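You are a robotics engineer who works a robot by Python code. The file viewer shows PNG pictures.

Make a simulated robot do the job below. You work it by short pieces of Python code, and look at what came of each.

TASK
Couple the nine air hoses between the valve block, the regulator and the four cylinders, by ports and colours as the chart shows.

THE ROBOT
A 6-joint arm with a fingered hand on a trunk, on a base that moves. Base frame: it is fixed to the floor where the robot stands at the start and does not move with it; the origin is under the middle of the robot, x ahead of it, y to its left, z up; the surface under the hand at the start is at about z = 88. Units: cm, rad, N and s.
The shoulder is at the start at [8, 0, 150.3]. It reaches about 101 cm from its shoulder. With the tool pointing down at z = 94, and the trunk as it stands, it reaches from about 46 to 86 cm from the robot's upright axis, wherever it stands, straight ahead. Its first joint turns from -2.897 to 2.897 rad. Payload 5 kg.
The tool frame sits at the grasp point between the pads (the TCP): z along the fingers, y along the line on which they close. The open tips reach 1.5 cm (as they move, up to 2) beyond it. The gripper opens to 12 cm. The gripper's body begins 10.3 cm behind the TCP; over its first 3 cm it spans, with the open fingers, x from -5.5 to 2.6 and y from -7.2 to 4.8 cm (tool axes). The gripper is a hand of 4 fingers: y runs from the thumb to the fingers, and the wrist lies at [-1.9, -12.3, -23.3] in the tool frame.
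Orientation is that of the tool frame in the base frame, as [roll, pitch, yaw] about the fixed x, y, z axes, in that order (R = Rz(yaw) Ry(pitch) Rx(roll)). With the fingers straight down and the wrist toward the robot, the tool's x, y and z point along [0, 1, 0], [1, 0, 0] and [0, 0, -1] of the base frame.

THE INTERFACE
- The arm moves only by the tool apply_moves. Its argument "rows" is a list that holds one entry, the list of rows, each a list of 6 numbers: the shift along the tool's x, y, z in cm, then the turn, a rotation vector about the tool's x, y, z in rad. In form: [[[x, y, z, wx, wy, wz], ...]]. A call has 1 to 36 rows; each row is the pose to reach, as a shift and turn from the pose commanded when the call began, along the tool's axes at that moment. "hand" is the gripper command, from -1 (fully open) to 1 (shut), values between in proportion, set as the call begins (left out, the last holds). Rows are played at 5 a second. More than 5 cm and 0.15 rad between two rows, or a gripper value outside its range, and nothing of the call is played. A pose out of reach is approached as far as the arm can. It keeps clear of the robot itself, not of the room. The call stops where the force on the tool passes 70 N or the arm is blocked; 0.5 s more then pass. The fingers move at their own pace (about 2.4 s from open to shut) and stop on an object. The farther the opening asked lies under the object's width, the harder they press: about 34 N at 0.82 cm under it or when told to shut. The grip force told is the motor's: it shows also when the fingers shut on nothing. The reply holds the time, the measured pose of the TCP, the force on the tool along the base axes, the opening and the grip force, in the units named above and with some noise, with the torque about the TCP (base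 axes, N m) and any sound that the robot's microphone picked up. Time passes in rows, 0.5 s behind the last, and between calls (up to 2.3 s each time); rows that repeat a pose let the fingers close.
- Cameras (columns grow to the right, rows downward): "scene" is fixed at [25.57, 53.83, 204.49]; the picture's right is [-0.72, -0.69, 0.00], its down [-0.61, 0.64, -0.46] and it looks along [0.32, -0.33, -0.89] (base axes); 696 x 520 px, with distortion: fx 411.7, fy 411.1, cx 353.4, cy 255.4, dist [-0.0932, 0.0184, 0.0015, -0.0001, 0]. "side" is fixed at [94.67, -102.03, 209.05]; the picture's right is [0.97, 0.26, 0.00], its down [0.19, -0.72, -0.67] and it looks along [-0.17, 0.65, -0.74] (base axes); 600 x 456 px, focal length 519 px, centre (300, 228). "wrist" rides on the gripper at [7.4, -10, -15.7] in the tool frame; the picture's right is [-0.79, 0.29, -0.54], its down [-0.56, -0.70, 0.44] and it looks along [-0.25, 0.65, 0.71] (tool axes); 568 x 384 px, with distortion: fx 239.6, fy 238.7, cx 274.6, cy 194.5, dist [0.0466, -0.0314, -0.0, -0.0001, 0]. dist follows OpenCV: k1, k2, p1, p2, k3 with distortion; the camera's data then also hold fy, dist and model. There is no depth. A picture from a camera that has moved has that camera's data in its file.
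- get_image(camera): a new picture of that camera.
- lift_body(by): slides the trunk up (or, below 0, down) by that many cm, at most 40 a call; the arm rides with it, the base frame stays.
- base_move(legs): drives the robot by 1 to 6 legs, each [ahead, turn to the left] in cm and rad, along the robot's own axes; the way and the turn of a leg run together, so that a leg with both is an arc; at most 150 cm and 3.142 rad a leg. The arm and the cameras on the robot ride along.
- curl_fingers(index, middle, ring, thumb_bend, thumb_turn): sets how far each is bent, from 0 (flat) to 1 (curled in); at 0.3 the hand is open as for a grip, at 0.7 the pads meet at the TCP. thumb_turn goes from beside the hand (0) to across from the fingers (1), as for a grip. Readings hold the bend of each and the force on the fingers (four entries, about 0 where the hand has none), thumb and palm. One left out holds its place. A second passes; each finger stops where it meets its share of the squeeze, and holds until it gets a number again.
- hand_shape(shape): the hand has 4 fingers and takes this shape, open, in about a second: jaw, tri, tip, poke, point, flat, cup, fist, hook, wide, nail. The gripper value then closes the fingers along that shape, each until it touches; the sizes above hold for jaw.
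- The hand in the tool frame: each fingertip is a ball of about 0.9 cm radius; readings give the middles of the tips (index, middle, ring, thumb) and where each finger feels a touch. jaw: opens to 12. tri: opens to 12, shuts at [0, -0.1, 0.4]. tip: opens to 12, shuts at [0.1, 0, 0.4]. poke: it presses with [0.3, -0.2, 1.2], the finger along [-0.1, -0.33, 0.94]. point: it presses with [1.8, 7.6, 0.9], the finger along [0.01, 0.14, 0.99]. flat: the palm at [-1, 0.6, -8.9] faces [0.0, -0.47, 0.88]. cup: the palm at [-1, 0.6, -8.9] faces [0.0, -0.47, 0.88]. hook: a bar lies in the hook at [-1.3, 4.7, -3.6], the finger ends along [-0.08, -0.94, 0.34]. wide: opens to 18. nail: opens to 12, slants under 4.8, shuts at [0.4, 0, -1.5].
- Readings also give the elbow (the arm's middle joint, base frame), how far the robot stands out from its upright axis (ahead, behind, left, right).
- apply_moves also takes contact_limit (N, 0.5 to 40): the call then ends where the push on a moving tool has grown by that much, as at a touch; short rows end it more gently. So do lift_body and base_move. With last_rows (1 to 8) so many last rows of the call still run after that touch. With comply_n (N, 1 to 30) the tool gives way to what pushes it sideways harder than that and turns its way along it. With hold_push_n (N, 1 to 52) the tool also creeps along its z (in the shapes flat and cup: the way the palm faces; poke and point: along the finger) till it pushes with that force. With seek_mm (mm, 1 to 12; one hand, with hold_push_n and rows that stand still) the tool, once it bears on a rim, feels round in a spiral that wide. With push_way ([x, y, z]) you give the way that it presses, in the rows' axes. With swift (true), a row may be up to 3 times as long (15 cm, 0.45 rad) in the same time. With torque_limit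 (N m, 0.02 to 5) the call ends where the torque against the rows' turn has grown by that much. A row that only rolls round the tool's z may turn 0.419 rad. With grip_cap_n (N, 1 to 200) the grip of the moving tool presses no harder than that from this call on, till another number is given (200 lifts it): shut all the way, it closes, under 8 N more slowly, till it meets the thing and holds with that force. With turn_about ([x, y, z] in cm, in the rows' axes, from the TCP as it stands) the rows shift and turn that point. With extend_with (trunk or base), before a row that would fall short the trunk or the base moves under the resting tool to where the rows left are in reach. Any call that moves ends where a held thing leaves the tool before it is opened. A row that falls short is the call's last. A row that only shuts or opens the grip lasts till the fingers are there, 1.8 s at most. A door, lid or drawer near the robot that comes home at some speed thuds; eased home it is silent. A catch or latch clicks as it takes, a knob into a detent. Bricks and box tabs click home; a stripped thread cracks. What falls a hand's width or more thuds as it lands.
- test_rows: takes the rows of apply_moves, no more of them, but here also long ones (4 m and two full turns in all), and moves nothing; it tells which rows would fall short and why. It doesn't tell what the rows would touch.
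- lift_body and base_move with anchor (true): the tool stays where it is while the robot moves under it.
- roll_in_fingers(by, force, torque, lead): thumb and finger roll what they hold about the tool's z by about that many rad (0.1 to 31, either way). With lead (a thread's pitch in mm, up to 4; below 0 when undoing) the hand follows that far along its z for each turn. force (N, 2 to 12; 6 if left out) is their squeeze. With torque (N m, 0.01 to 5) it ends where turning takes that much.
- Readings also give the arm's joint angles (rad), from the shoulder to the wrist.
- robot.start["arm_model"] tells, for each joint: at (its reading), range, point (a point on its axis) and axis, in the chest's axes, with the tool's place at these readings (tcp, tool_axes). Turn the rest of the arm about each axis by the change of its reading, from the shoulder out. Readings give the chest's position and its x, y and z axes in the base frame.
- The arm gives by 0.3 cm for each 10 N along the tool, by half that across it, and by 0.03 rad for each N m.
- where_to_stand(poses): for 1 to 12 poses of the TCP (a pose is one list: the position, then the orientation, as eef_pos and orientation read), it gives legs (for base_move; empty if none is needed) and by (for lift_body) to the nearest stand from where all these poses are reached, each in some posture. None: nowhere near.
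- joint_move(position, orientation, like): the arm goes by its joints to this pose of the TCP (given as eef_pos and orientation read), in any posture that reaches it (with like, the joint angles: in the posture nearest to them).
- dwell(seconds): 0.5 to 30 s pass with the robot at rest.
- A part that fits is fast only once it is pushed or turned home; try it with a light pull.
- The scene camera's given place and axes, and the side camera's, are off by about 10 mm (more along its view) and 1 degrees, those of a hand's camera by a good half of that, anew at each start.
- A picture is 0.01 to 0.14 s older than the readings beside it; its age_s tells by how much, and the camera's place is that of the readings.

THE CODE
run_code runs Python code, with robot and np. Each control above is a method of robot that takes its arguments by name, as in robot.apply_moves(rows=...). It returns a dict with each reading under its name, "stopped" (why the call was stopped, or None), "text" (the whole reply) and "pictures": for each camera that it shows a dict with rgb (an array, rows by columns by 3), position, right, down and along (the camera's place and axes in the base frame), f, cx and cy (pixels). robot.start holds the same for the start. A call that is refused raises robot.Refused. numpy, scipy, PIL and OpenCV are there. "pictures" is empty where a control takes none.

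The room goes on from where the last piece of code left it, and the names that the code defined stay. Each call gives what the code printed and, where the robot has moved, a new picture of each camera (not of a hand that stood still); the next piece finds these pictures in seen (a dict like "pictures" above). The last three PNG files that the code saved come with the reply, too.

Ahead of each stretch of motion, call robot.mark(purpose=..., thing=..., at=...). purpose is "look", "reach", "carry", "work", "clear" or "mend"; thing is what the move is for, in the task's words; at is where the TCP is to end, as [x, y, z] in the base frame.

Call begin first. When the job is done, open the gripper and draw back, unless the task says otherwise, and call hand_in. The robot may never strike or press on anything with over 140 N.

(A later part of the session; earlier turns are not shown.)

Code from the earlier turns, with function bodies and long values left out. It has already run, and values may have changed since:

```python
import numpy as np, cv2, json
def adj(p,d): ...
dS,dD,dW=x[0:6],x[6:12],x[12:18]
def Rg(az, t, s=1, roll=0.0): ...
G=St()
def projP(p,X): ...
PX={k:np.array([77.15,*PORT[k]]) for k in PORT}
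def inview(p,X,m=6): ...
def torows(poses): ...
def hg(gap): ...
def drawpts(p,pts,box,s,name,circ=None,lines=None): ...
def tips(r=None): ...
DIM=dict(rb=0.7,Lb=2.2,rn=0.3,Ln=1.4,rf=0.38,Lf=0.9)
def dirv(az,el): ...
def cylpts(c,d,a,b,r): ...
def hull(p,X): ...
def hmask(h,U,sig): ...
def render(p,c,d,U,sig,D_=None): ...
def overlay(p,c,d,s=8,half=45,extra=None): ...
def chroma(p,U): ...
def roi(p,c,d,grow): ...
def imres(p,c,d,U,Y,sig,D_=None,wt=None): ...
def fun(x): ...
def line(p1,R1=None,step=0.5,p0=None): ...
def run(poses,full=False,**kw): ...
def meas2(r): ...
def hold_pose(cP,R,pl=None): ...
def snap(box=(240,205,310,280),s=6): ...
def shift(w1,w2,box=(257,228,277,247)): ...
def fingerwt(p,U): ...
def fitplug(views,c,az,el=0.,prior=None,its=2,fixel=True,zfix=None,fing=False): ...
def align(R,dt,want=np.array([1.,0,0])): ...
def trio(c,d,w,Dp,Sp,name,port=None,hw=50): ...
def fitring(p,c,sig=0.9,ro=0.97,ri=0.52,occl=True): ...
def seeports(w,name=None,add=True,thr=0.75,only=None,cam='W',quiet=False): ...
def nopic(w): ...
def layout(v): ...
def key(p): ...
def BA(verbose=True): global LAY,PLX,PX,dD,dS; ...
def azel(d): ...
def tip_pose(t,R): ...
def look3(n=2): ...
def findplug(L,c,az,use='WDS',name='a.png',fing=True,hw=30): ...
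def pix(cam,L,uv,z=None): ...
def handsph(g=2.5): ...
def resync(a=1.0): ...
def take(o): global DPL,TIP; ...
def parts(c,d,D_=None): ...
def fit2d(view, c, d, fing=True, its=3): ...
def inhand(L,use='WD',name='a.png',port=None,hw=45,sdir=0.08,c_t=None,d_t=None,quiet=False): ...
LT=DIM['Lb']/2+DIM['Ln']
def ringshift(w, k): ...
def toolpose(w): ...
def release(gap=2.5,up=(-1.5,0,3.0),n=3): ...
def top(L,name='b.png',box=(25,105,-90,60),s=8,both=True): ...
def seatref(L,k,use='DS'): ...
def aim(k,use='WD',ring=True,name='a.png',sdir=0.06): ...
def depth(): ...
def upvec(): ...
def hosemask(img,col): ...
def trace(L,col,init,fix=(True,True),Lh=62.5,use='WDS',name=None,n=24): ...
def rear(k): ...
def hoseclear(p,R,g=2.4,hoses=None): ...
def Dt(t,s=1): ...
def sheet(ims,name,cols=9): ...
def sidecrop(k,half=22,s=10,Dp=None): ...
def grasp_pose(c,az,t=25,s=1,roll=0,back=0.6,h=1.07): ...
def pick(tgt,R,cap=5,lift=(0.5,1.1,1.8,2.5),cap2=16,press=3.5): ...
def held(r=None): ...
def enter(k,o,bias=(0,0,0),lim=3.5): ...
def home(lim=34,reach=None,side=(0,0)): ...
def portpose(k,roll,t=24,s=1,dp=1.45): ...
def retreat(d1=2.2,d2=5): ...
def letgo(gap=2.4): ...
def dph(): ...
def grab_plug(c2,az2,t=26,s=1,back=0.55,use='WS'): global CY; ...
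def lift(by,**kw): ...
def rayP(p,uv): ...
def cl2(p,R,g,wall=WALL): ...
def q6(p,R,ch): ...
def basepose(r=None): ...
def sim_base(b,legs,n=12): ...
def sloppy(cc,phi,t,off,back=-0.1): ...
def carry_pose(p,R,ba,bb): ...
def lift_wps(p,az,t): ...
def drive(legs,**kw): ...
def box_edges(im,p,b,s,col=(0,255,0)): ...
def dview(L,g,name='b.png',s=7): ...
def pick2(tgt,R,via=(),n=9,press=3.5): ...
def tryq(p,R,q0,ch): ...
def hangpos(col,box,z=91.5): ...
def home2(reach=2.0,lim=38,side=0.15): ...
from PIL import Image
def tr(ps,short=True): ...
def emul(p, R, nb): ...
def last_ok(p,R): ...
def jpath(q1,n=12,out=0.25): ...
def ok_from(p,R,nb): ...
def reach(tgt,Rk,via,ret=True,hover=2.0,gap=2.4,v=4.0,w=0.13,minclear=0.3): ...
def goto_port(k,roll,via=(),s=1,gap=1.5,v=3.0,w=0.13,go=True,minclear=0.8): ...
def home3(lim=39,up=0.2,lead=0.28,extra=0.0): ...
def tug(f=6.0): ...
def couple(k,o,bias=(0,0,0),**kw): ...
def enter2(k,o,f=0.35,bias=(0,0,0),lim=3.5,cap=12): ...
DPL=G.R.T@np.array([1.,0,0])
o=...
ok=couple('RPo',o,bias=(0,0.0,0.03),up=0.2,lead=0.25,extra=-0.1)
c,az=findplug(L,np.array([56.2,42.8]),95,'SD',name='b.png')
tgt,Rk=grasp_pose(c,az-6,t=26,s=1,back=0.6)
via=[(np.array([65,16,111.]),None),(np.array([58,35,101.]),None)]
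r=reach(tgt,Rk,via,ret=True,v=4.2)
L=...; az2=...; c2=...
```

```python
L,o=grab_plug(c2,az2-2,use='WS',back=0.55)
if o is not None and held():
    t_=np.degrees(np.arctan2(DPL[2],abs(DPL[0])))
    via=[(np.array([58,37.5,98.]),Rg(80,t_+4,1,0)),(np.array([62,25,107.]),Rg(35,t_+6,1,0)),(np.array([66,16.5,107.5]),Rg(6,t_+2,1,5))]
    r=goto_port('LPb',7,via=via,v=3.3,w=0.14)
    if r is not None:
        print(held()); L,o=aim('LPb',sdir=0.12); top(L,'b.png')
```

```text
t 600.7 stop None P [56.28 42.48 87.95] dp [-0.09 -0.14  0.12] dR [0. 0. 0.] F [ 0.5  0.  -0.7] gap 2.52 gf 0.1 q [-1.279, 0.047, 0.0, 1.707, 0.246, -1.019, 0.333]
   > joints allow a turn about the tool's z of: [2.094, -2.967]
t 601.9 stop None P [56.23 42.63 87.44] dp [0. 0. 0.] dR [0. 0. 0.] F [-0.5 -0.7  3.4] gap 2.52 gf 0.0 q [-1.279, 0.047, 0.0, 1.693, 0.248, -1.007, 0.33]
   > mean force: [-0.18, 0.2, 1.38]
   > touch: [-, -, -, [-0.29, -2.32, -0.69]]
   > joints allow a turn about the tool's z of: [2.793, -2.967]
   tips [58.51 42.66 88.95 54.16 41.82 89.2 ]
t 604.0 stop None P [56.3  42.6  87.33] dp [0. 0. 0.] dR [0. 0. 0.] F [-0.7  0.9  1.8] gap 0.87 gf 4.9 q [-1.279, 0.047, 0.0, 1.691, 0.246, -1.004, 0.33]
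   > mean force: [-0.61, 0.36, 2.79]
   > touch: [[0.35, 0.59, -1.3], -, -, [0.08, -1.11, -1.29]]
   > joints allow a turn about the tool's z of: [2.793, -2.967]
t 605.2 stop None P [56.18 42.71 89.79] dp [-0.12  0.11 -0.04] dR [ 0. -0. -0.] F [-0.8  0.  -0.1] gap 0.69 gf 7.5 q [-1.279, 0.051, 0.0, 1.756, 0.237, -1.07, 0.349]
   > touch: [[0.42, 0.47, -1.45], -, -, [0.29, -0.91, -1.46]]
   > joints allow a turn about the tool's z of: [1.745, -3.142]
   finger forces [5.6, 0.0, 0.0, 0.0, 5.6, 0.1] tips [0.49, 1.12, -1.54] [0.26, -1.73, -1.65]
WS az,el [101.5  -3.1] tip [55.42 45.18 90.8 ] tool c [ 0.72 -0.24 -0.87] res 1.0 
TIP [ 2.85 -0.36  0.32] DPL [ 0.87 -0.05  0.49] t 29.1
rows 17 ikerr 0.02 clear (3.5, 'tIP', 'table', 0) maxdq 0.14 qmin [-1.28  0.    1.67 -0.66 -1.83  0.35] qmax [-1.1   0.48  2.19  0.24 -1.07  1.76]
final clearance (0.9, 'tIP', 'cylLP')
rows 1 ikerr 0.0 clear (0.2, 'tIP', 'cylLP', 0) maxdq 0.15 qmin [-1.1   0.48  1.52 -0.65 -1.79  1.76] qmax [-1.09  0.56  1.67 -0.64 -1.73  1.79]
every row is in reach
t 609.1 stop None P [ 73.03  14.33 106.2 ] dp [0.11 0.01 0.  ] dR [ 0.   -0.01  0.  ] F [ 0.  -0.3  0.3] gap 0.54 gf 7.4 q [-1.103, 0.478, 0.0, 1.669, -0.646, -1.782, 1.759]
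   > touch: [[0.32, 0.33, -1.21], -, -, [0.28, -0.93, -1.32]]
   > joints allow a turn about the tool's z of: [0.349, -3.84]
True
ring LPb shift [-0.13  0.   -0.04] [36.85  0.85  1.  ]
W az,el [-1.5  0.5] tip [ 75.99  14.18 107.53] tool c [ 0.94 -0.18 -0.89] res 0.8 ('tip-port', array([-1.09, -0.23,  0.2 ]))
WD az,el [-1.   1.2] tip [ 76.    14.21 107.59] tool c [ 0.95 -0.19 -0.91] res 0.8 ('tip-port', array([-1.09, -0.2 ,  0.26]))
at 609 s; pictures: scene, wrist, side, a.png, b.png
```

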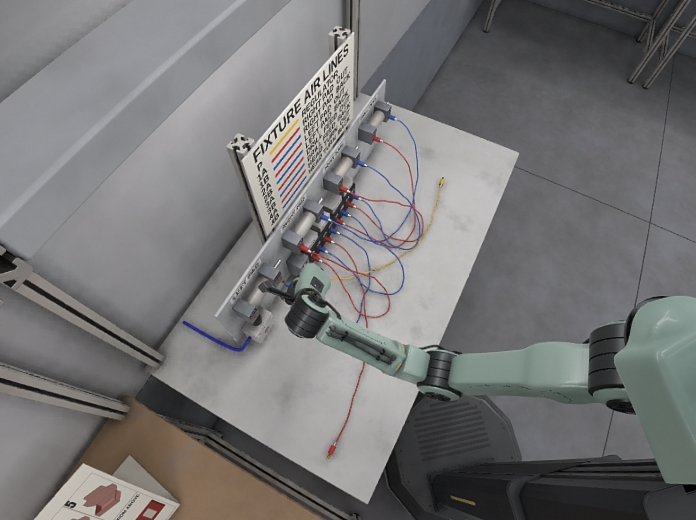

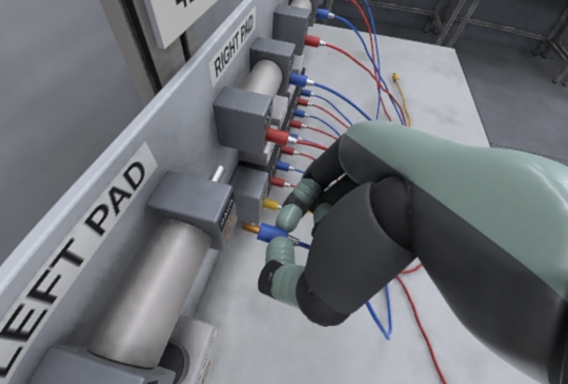

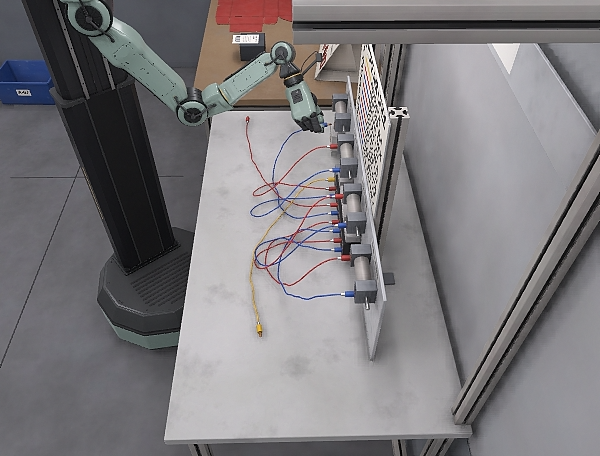

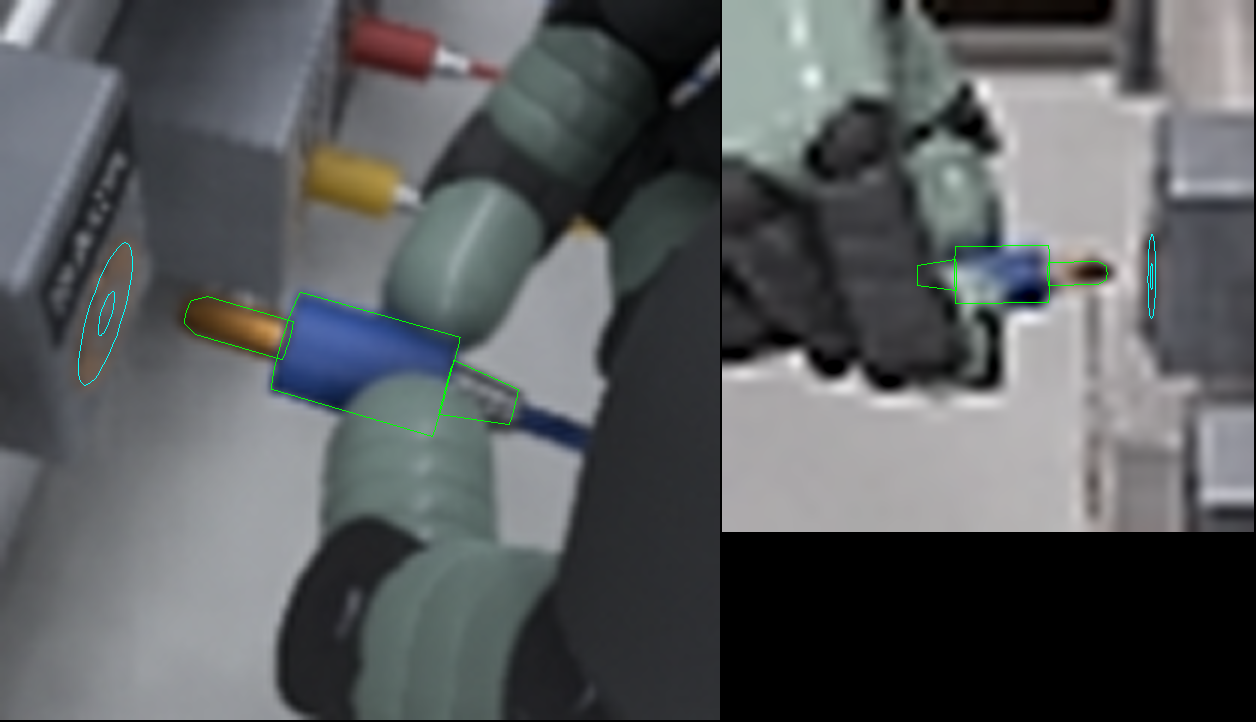

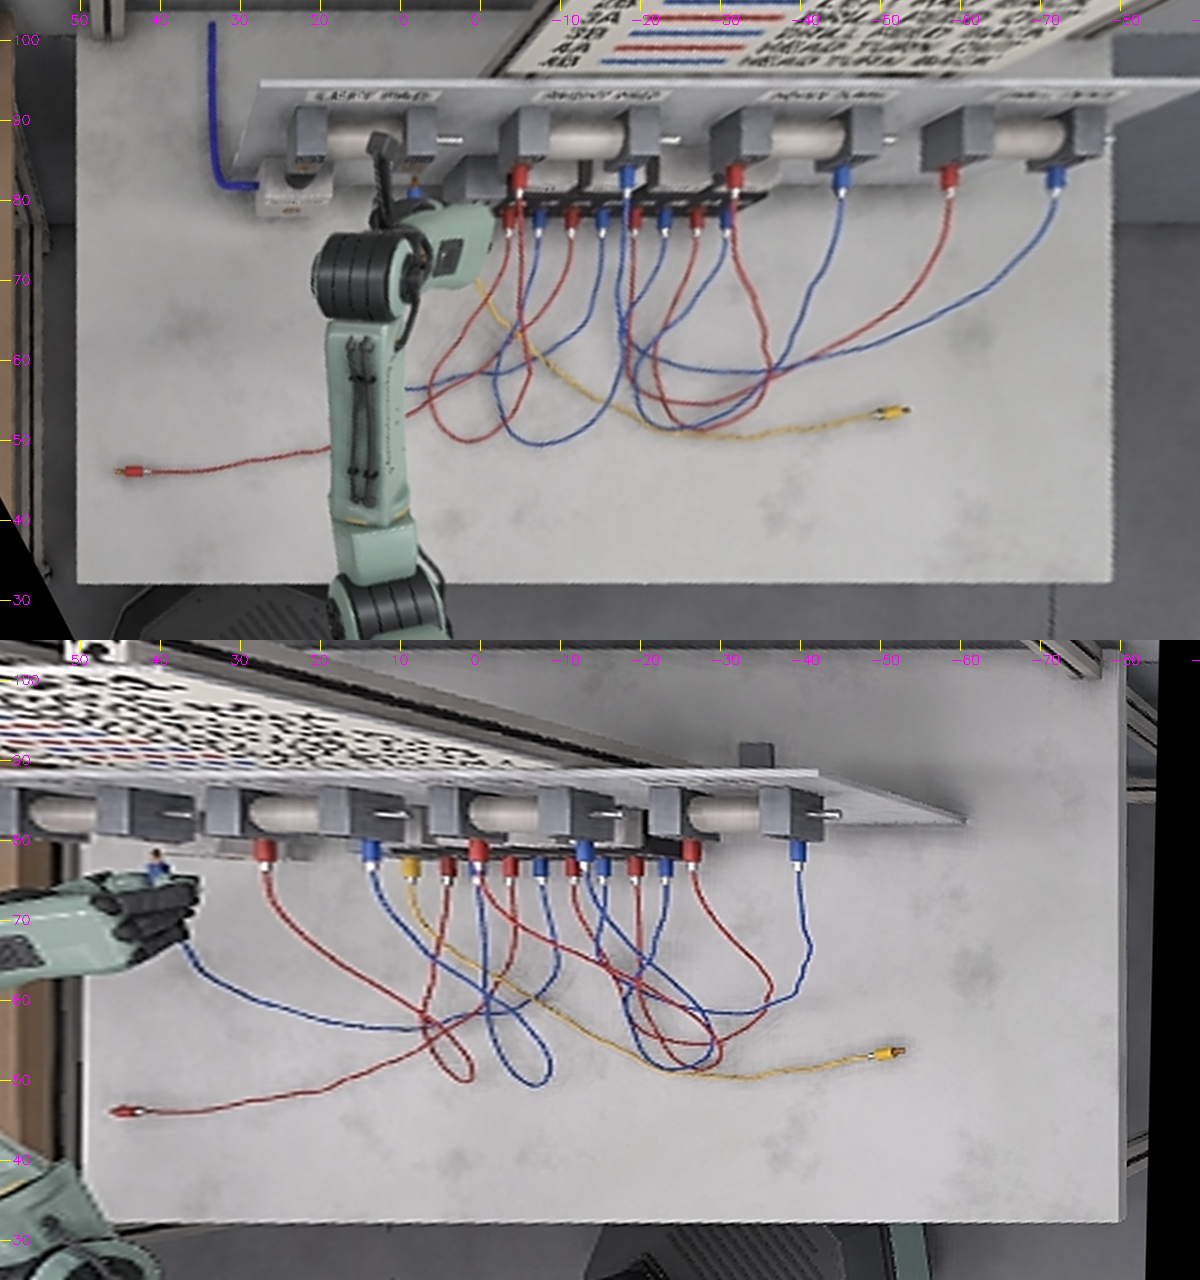

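```python
dp=enter2('LPb',o,f=1.0,bias=(0,0,0.0),cap=9); ok=False
if dp>0.19 and held():
    ok=home3(up=0.25,lead=0.22,extra=-0.1); print('SNAP',ok)
    if ok and held(): print('pull',tug())
w_,a=snap((235,195,325,275),8); sheet([a,sidecrop('LPb')],'tmp.png')
```

```text
TIP [ 3.1  -0.28  0.23] DPL [ 0.88 -0.03  0.47] t 28.0
t 611.7 stop stopped in row 10: the force on the tool changed by as much as was asked; the commanded pose now lies on the row's line, as far along as the tool got P [ 74.24  14.48 105.84] dp [ 0.    0.1  -0.22] dR [-0. -0. -0.] F [-1.2  1.1 -0.5] gap 0.51 gf 7.2 q [-1.096, 0.511, 0.0, 1.609, -0.634, -1.765, 1.751]
   > touch: [[0.17, 0.4, -0.87], -, -, [0.36, -0.9, -0.9]]
   > joints allow a turn about the tool's z of: [0.524, -4.014]
   > stopped in row 10: the force on the tool changed by as much as was asked; the commanded pose now lies on the row's line, as far along as the tool got
   finger forces [7.6, 0.0, 0.1, 0.1, 7.7, 0.0]
   depth 0.15
at 612 s; pictures: scene, wrist, side, tmp.png
```

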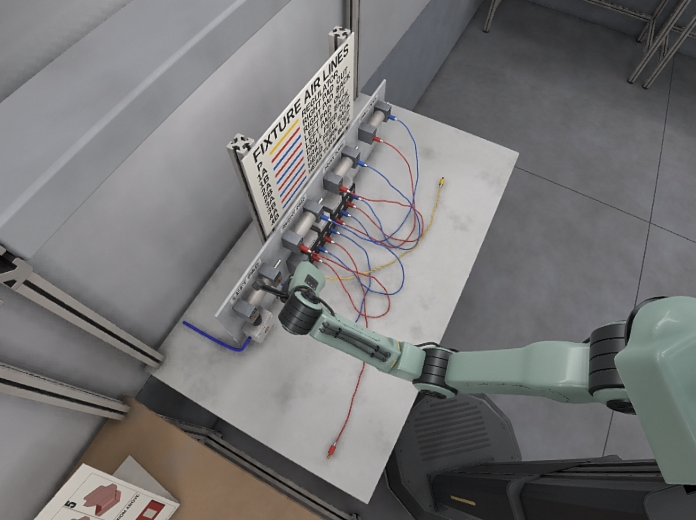

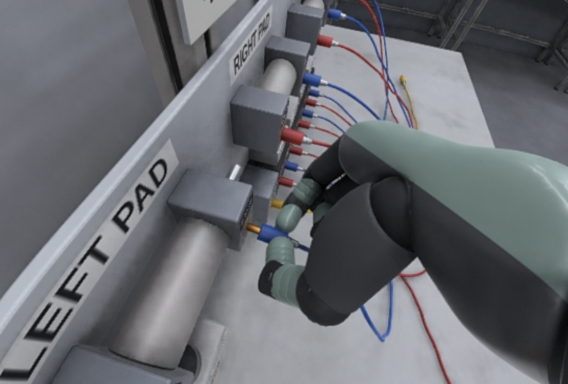

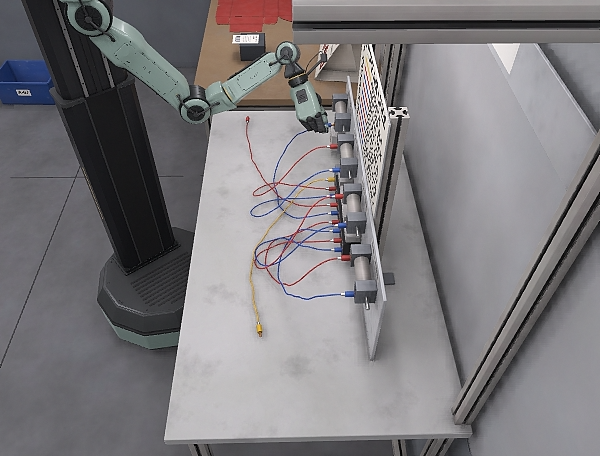

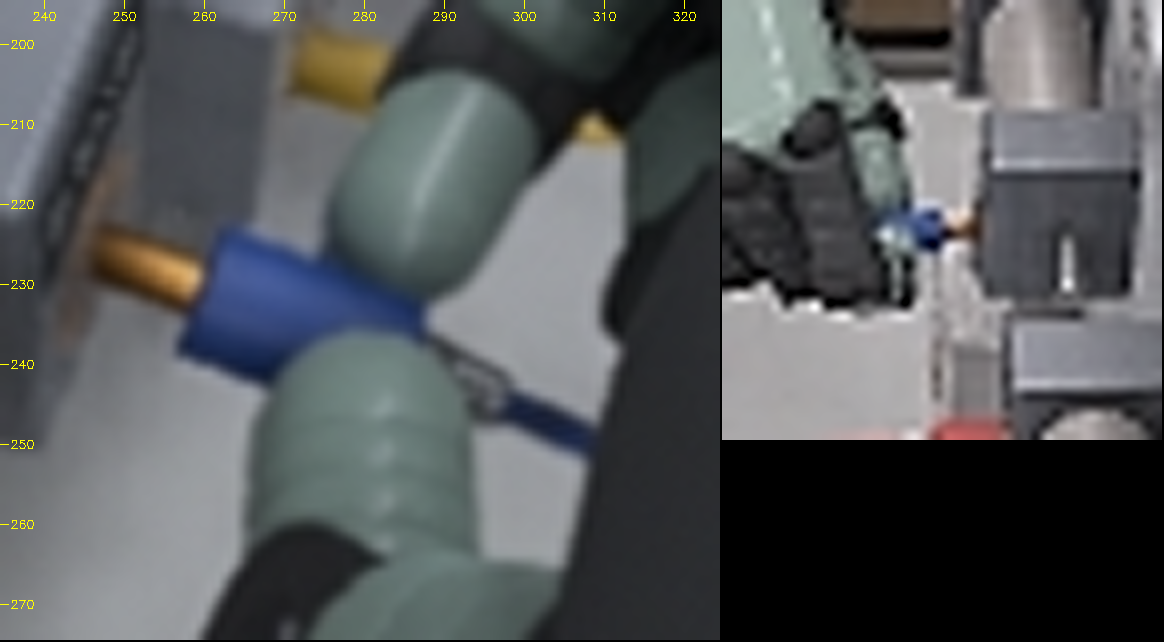

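```python
L=look3(); print(G.last['fingertips'])
D0_=dict(DIM); DIM['Ln']=1.1
o2=inhand(L,'WD',None,PX['LPb'],sdir=0.3); DIM.update(D0_)
p_,R_=o2[0],o2[1]; tip_=o2[2]; d_=o2[3]; pin=tip_-(LT+0.8)*d_; off=PX['LPb']-pin; off[0]=0; print('pinch offset',off, 'tool',R_.T@(pin-p_))
```

```text
[[0.44, 1.05, -1.41], [-1.2, -0.27, -6.9], [-3.36, -0.57, -7.67], [0.34, -1.6, -1.61]]
WD az,el [-2.4  2.1] tip [ 77.14  14.34 107.3 ] tool c [ 0.96 -0.23 -0.92] res 1.2 ('tip-port', array([ 0.06, -0.07, -0.03]))
pinch offset [ 0.   -0.07  0.15] tool [ 0.24 -0.24 -1.27]
at 612 s; pictures: none, as the robot has not moved
```

```python
ps=[(G.p+[0.1*i,0,0]+np.array([0,-0.05,0.2])*min(1,i/4),G.R) for i in range(1,9)]
r=run(ps,hand=1.0,grip_cap_n=11,contact_limit=10); dp=depth(); print(r['finger forces']); ok=False
if dp>0.55 and held():
    ok=home3(up=0.15,lead=0.2,extra=-0.3); print('SNAP',ok)
    if ok and held(): print('pull',tug())
w_,a=snap((235,195,325,275),8); sheet([a,sidecrop('LPb')],'tmp.png')
```

```text
t 613.6 stop None P [ 74.82  14.38 106.11] dp [-0.21  0.05 -0.15] dR [-0. -0. -0.] F [-7.6 -0.   0.6] gap 0.51 gf 10.9 q [-1.093, 0.531, 0.0, 1.583, -0.632, -1.759, 1.752]
   > touch: [[0.32, 0.42, -0.92], -, -, [0.33, -0.9, -0.93]]
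   > joints allow a turn about the tool's z of: [0.524, -4.014]
   depth 0.73
[11.5, 0.0, 0.1, 0.0, 11.6, 0.1]
   depth 0.73
t 616.2 stop None P [ 76.13  14.62 106.46] dp [-0.99  0.11  0.02] dR [-0.   -0.   -0.01] F [-26.9  -0.3   0. ] gap 0.38 gf 34.3 q [-1.091, 0.569, 0.0, 1.517, -0.63, -1.744, 1.77]
   > touch: [[0.22, 0.5, -0.71], -, -, [-0.24, -0.66, -0.98]]
   > joints allow a turn about the tool's z of: [0.698, -4.189]
   > heard: snap
   depth 2.04
   finger forces [34.8, 0.0, 0.0, 0.0, 33.4, 0.0] [0.52, 1.13, -1.3] [-0.17, -1.37, -1.79] side up,y 0.0 1.2
SNAP True
t 616.9 stop None P [ 75.92  14.42 106.28] dp [ 0.63 -0.09 -0.16] dR [ 0. -0. -0.] F [ 9.1 -0.9  0.4] gap 0.26 gf 34.0 q [-1.094, 0.546, 0.0, 1.564, -0.632, -1.751, 1.759]
   > touch: [[0.31, 0.41, -0.84], -, -, [0.04, -0.74, -0.9]]
   > joints allow a turn about the tool's z of: [0.524, -4.014]
   depth 1.83
pull 9.137564572500498
at 617 s; pictures: scene, wrist, side, tmp.png
```

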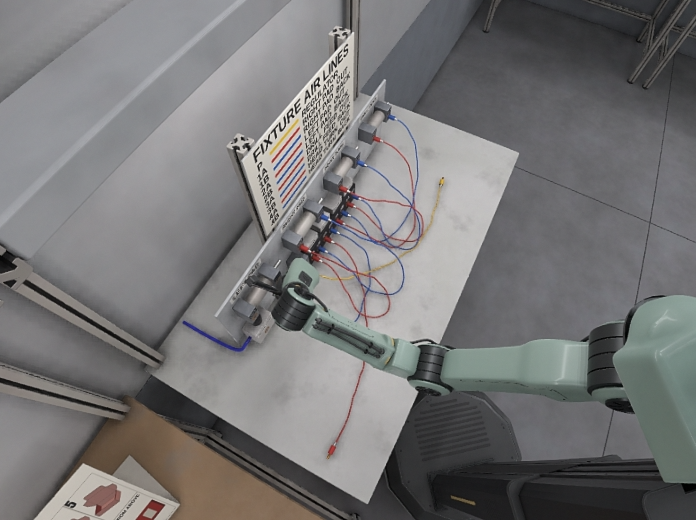

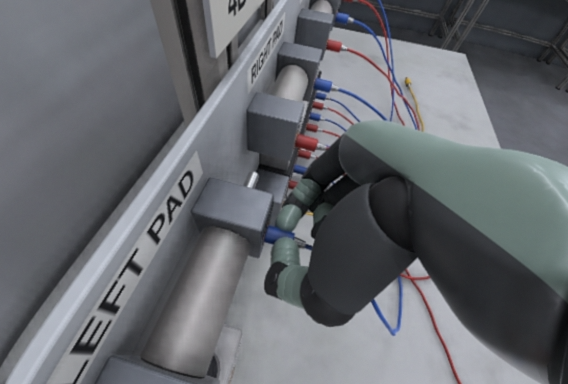

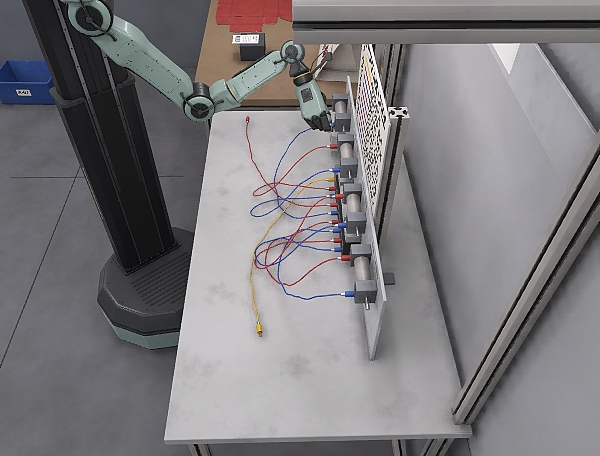

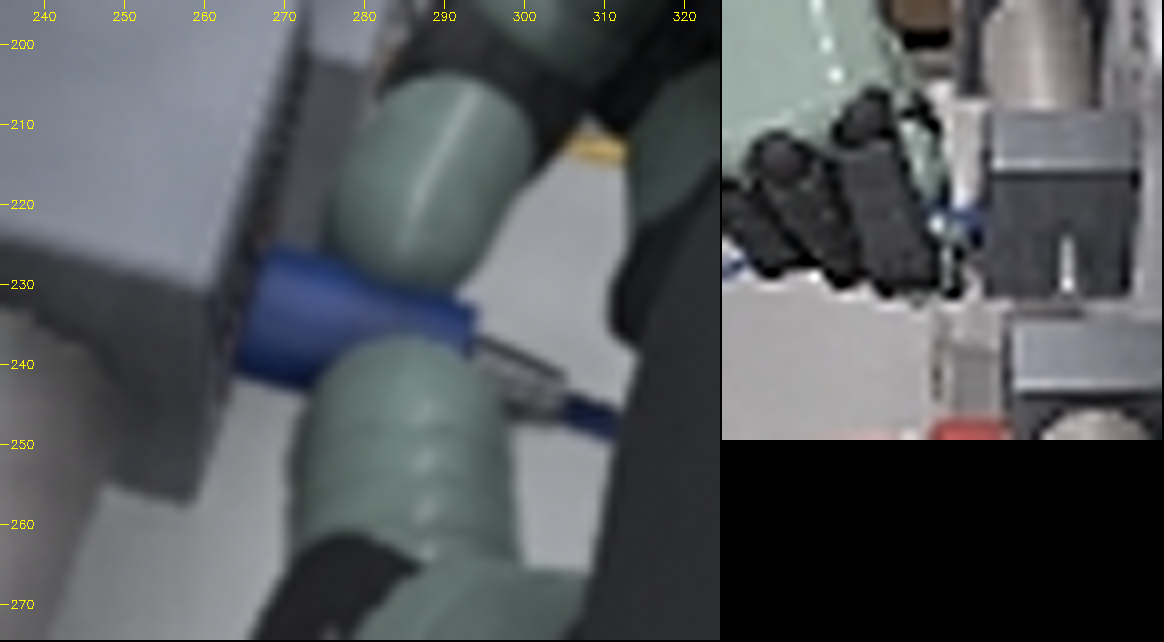

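```python
r=letgo(); resync(1.0)
THING='red hose (2A to LEFT PAD OUT)'
L=look3(); c,az=findplug(L,np.array([46.1,43.3]),90,'SD',name='b.png')
tgt,Rk=grasp_pose(c,az,t=26,s=1,back=0.55)
via=[(np.array([63,27,110.]),None),(np.array([51,39,99.]),None)]
r=reach(tgt,Rk,via,ret=True,v=4.2)
if r is not None:
    L=look3(); c2,az2=findplug(L,c,az,'W')
    for k in ['LPb','RPo']: seatref(L,k,'D')
    top(L,'b.png')
```

```text
t 618.0 stop None P [ 75.83  14.45 106.08] dp [ 0.23 -0.05 -0.36] dR [-0. -0. -0.] F [ 0.5 -1.3  0.2] gap 2.44 gf 0.0 q [-1.093, 0.548, 0.0, 1.555, -0.63, -1.751, 1.759]
   > mean force: [1.21, -0.7, 1.18]
   > joints allow a turn about the tool's z of: [0.524, -4.014]
S [46.11 43.33] 90.0 | D [46.09 43.26] 87.1 | all [46.11 43.32] 89.8
rows 16 ikerr 0.0 clear (1.6, 'tIP', 'cylLP', 0) maxdq 0.15 qmin [-1.5  -0.18  1.55 -0.63 -1.83  0.76] qmax [-1.07  0.55  2.22 -0.06 -1.05  1.76]
every row is in reach
t 621.6 stop None P [45.9  43.3  89.85] dp [-0.21  0.25  0.27] dR [-0.  0. -0.] F [-0.2 -0.3 -0.3] gap 2.46 gf 0.2 q [-1.504, -0.187, 0.0, 2.007, -0.061, -1.058, 0.77]
   > joints allow a turn about the tool's z of: [1.396, -2.618]
W [46.04 43.45] 89.8 | all [46.04 43.45] 89.8
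LPb D [ 0.02 -0.05 -0.06] | 
RPo D [-0.03  0.01  0.01] |
at 622 s; pictures: scene, wrist, side, a.png, b.png
```

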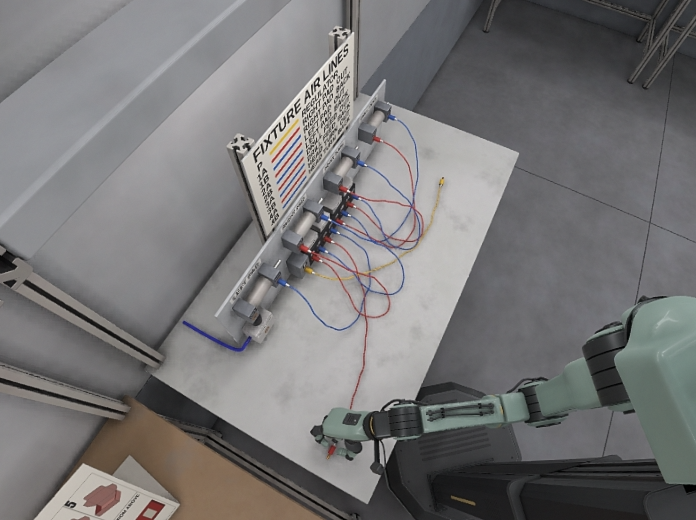

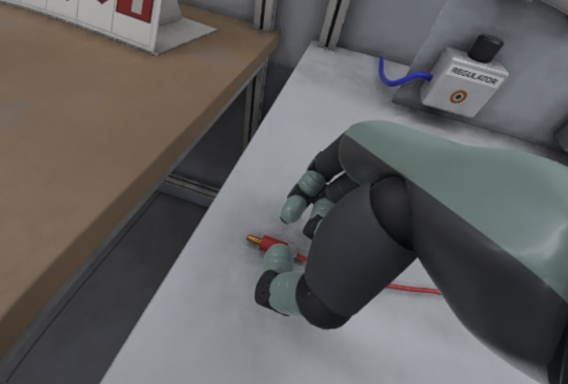

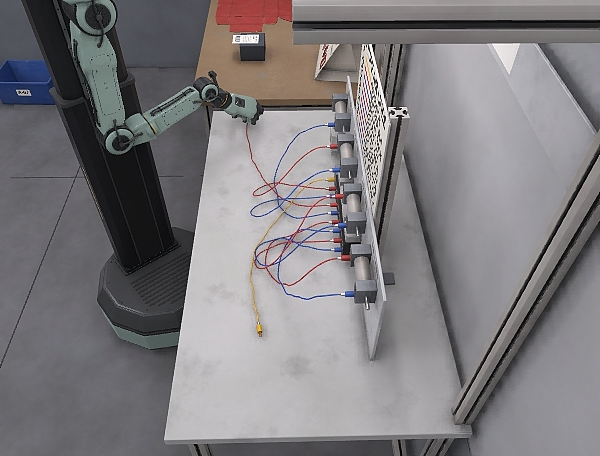

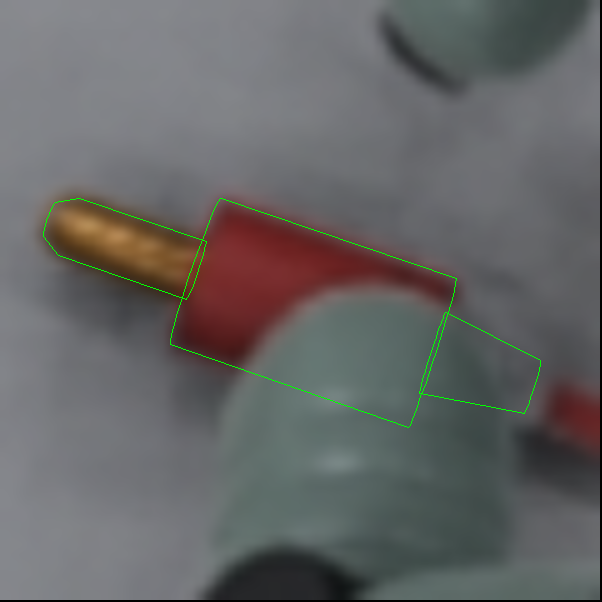

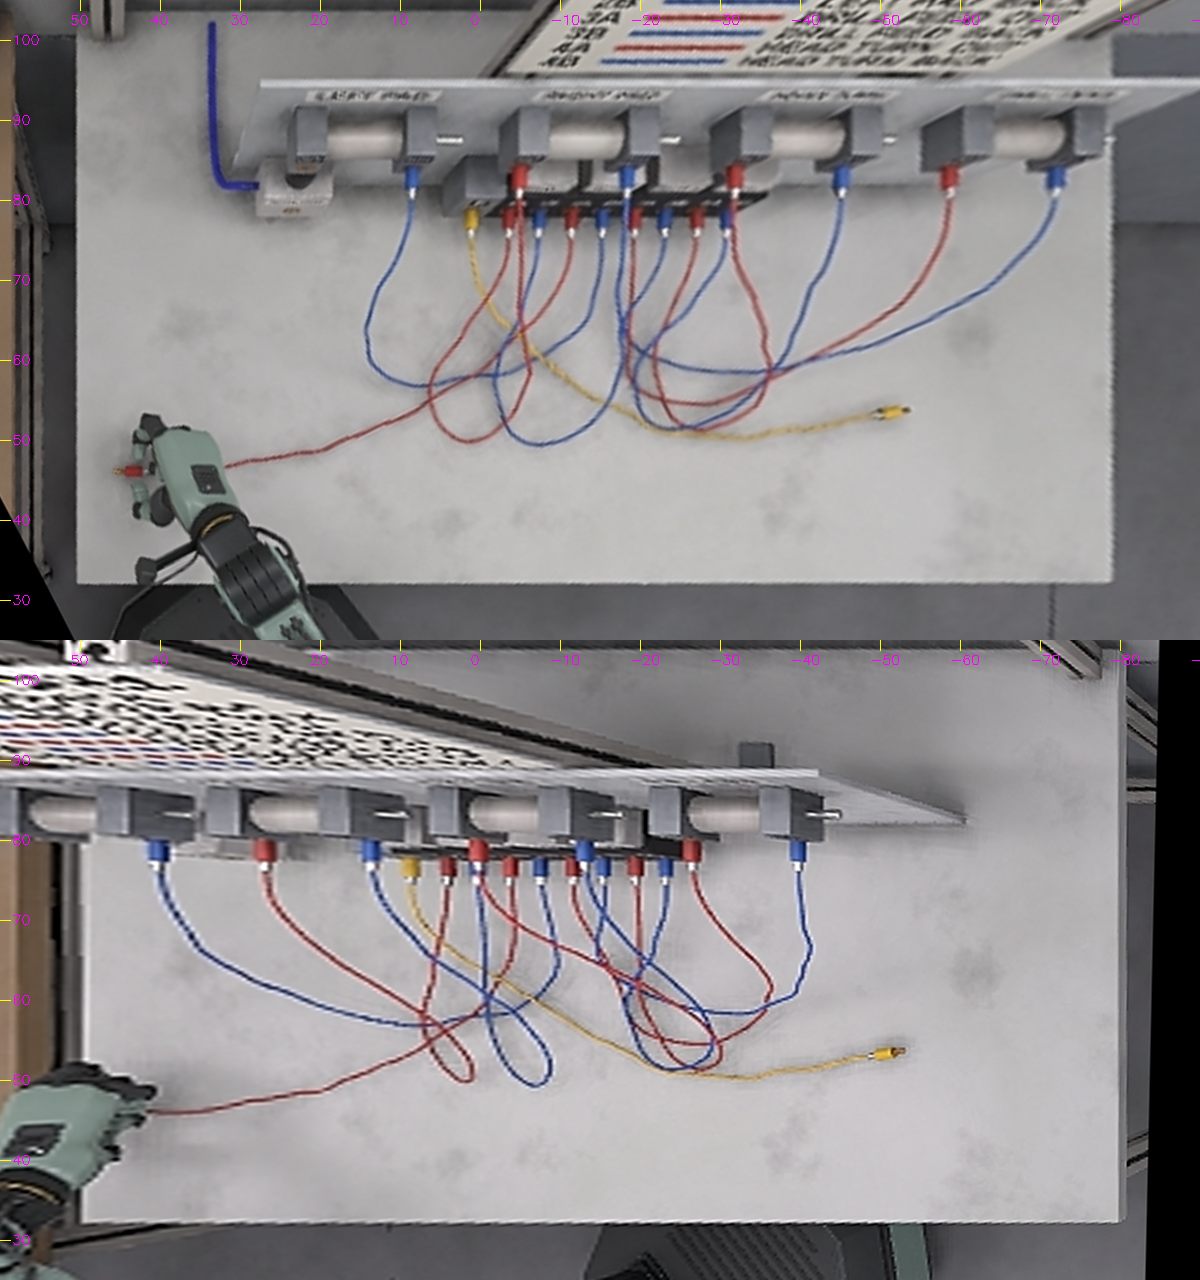

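```python
L,o=grab_plug(c2,az2,use='WS',back=0.45)
if o is not None and held():
    t_=np.degrees(np.arctan2(DPL[2],abs(DPL[0])))
    via=[(np.array([49.5,39.5,97.]),Rg(78,t_+4,1,0)),(np.array([58,32,105.]),Rg(38,t_+6,1,0)),(np.array([65.5,27,107.]),Rg(7,t_+2,1,5))]
    r=goto_port('LPo',7,via=via,v=3.3,w=0.14)
    if r is not None:
        print(held()); L,o=aim('LPo',sdir=0.15); top(L,'b.png')
```

```text
t 622.7 stop None P [45.94 43.14 88.16] dp [-0.27  0.05  0.33] dR [ 0.  0. -0.] F [-0.3  0.2 -0.4] gap 2.46 gf 0.0 q [-1.501, -0.188, 0.0, 1.957, -0.061, -1.005, 0.77]
   > joints allow a turn about the tool's z of: [1.396, -2.793]
t 624.0 stop None P [45.97 43.1  87.38] dp [0. 0. 0.] dR [0. 0. 0.] F [1.  0.9 3.3] gap 2.47 gf 0.0 q [-1.503, -0.19, 0.0, 1.937, -0.063, -0.981, 0.773]
   > mean force: [0.08, 0.24, 0.52]
   > touch: [[-0.21, 1.71, -0.68], -, -, [-0.34, -2.43, -0.7]]
   > joints allow a turn about the tool's z of: [1.571, -2.793]
   tips [48.03 42.74 88.87 43.73 42.68 89.07]
t 625.7 stop None P [45.94 43.09 87.35] dp [0. 0. 0.] dR [0. 0. 0.] F [-0.5  0.4  3.6] gap 0.84 gf 4.9 q [-1.503, -0.19, 0.0, 1.937, -0.063, -0.984, 0.773]
   > mean force: [-0.47, 0.21, 3.54]
   > touch: [[0.32, 0.59, -1.34], -, -, [0.12, -0.97, -1.34]]
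   > joints allow a turn about the tool's z of: [1.571, -2.793]
t 627.0 stop None P [45.98 43.12 89.73] dp [ 0.04  0.03 -0.12] dR [ 0.  0. -0.] F [0.2 0.2 0.3] gap 0.72 gf 6.5 q [-1.501, -0.183, 0.0, 2.002, -0.059, -1.052, 0.768]
   > touch: [[0.43, 0.49, -1.33], -, -, [0.24, -0.85, -1.48]]
   > joints allow a turn about the tool's z of: [1.396, -2.618]
   finger forces [5.7, 0.0, 0.0, 0.0, 5.8, 0.1] tips [0.5, 1.12, -1.47] [0.33, -1.57, -1.69]
WS az,el [93.1 -2.9] tip [45.71 45.62 90.89] tool c [ 0.61 -0.17 -1.03] res 1.1 
TIP [ 2.74 -0.32  0.15] DPL [ 0.87 -0.06  0.48] t 29.0
rows 16 ikerr 0.02 clear (3.5, 'tIP', 'table', 0) maxdq 0.16 qmin [-1.5  -0.19  1.52 -0.74 -1.9   0.77] qmax [-1.3   0.57  2.23 -0.06 -1.05  1.94]
final clearance (1.1, 'iDIP', 'cylLP')
rows 1 ikerr 0.0 clear (0.4, 'iDIP', 'cylLP', 0) maxdq 0.15 qmin [-1.3   0.57  1.37 -0.71 -1.85  1.94] qmax [-1.28  0.65  1.52 -0.69 -1.79  1.97]
every row is in reach
t 630.6 stop None P [ 73.1   25.66 106.19] dp [0.01 0.09 0.07] dR [-0.    0.    0.01] F [-0.6  0.2  0. ] gap 0.52 gf 6.8 q [-1.302, 0.564, 0.0, 1.52, -0.712, -1.85, 1.932]
   > touch: [[0.41, 0.51, -1.29], -, -, [0.33, -0.73, -1.44]]
   > joints allow a turn about the tool's z of: [0.349, -4.014]
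True
ring LPo shift [-0.02  0.01 -0.01] [32.72  0.82  1.  ]
W az,el [-1.9  0.6] tip [ 75.8   25.5  107.52] tool c [ 0.75 -0.16 -1.02] res 0.5 ('tip-port', array([-1.28, -0.09,  0.2 ]))
WD az,el [-0.   4.9] tip [ 75.82  25.64 107.83] tool c [ 0.83 -0.24 -1.11] res 5.8 ('tip-port', array([-1.26,  0.05,  0.5 ]))
at 631 s; pictures: scene, wrist, side, a.png, b.png
```

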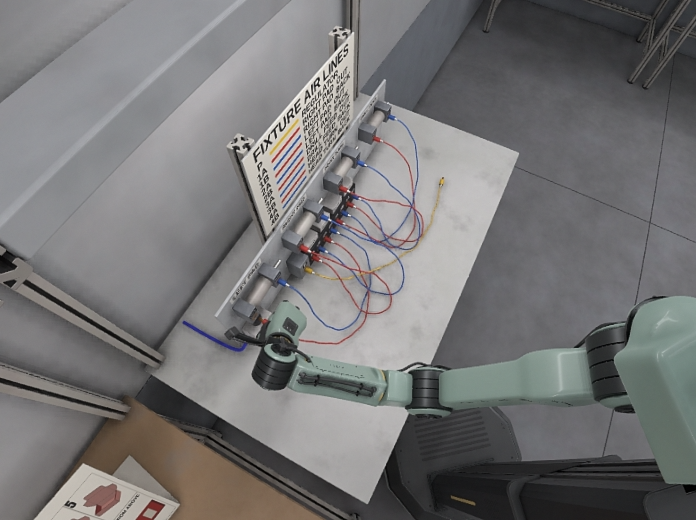

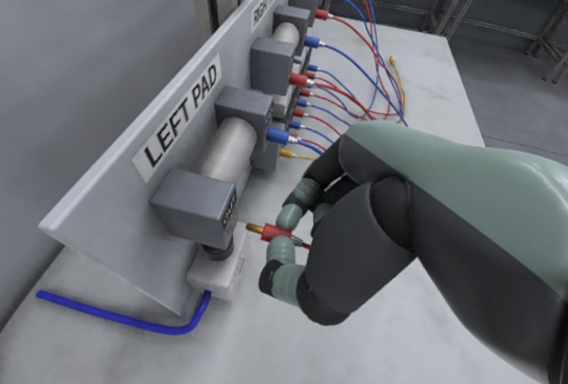

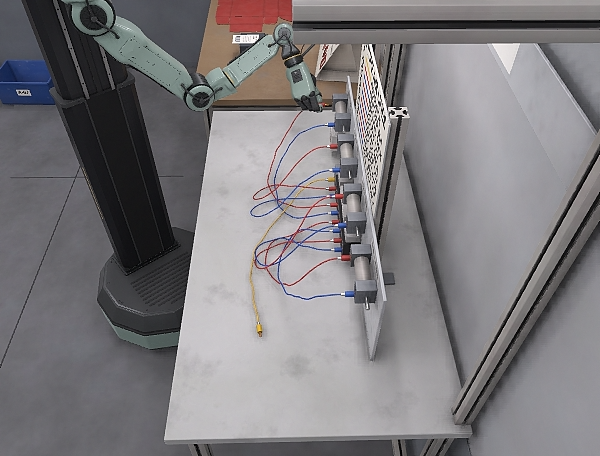

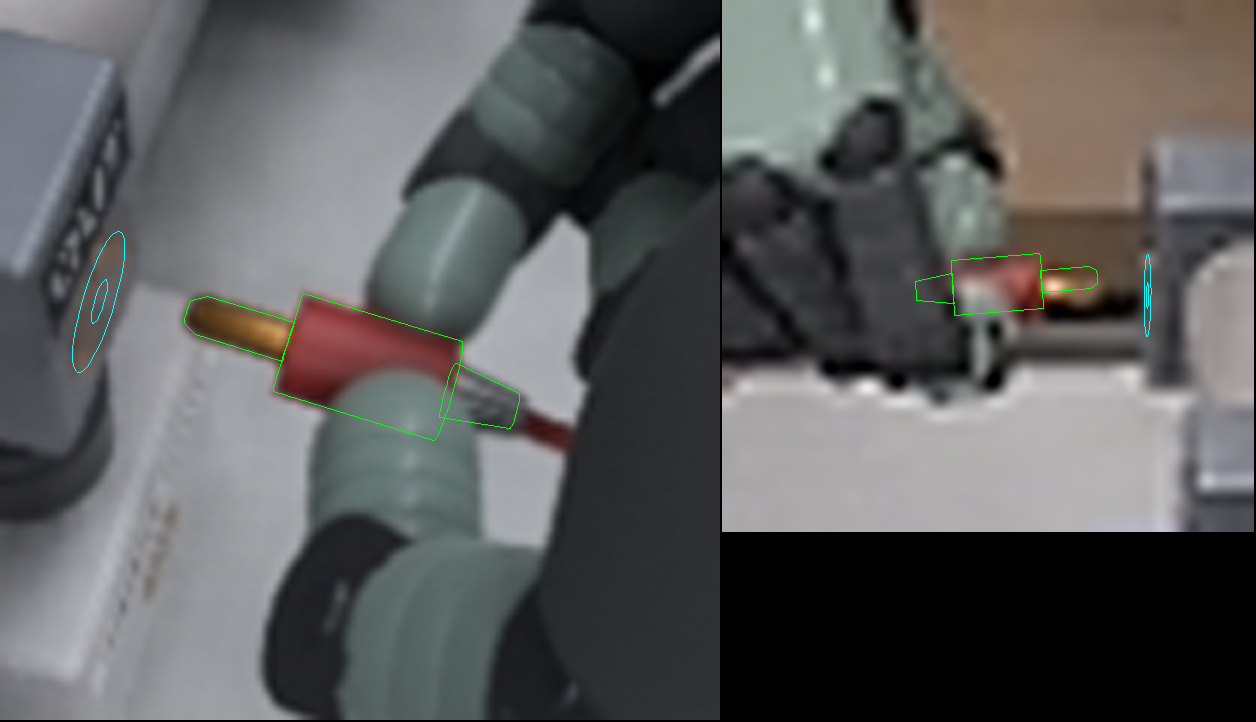

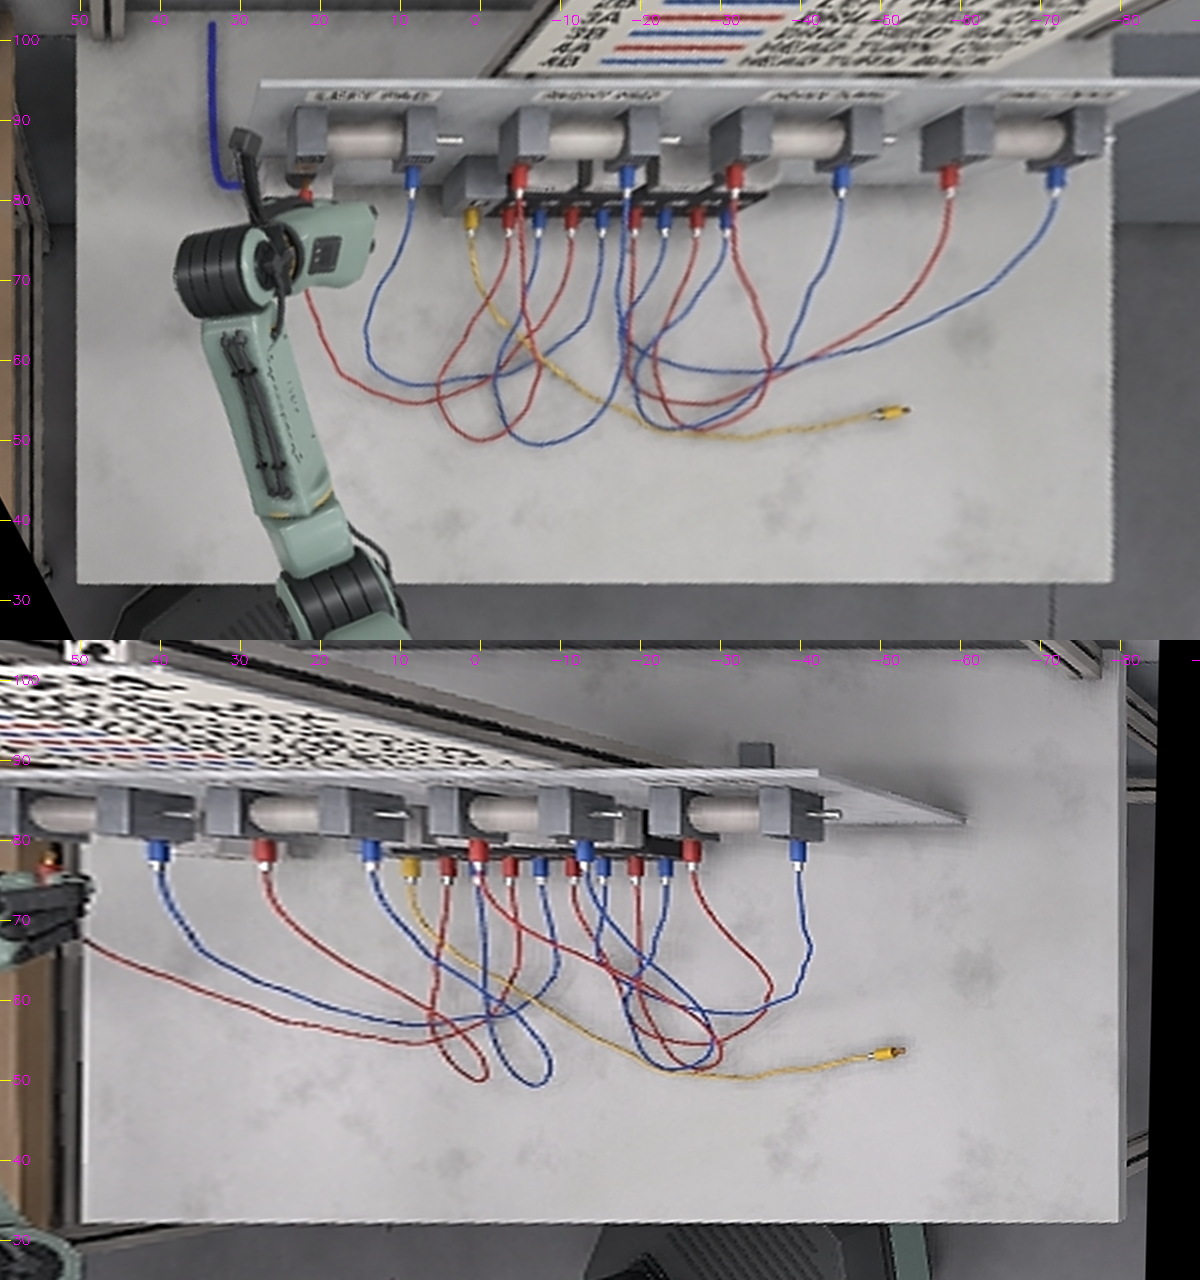

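```python
o=inhand(L,'WS','a.png',PX['LPo'],hw=60,sdir=0.08)
c_=o[2]-LT*o[3]; Image.fromarray(overlay(adj(L[1],dD),c_,o[3],20,15)).save('b.png')
```

```text
WS az,el [-1.2  2. ] tip [ 75.8   25.57 107.65] tool c [ 0.78 -0.2  -1.07] res 0.5 ('tip-port', array([-1.28, -0.02,  0.32]))
at 631 s; pictures: a.png, b.png
```

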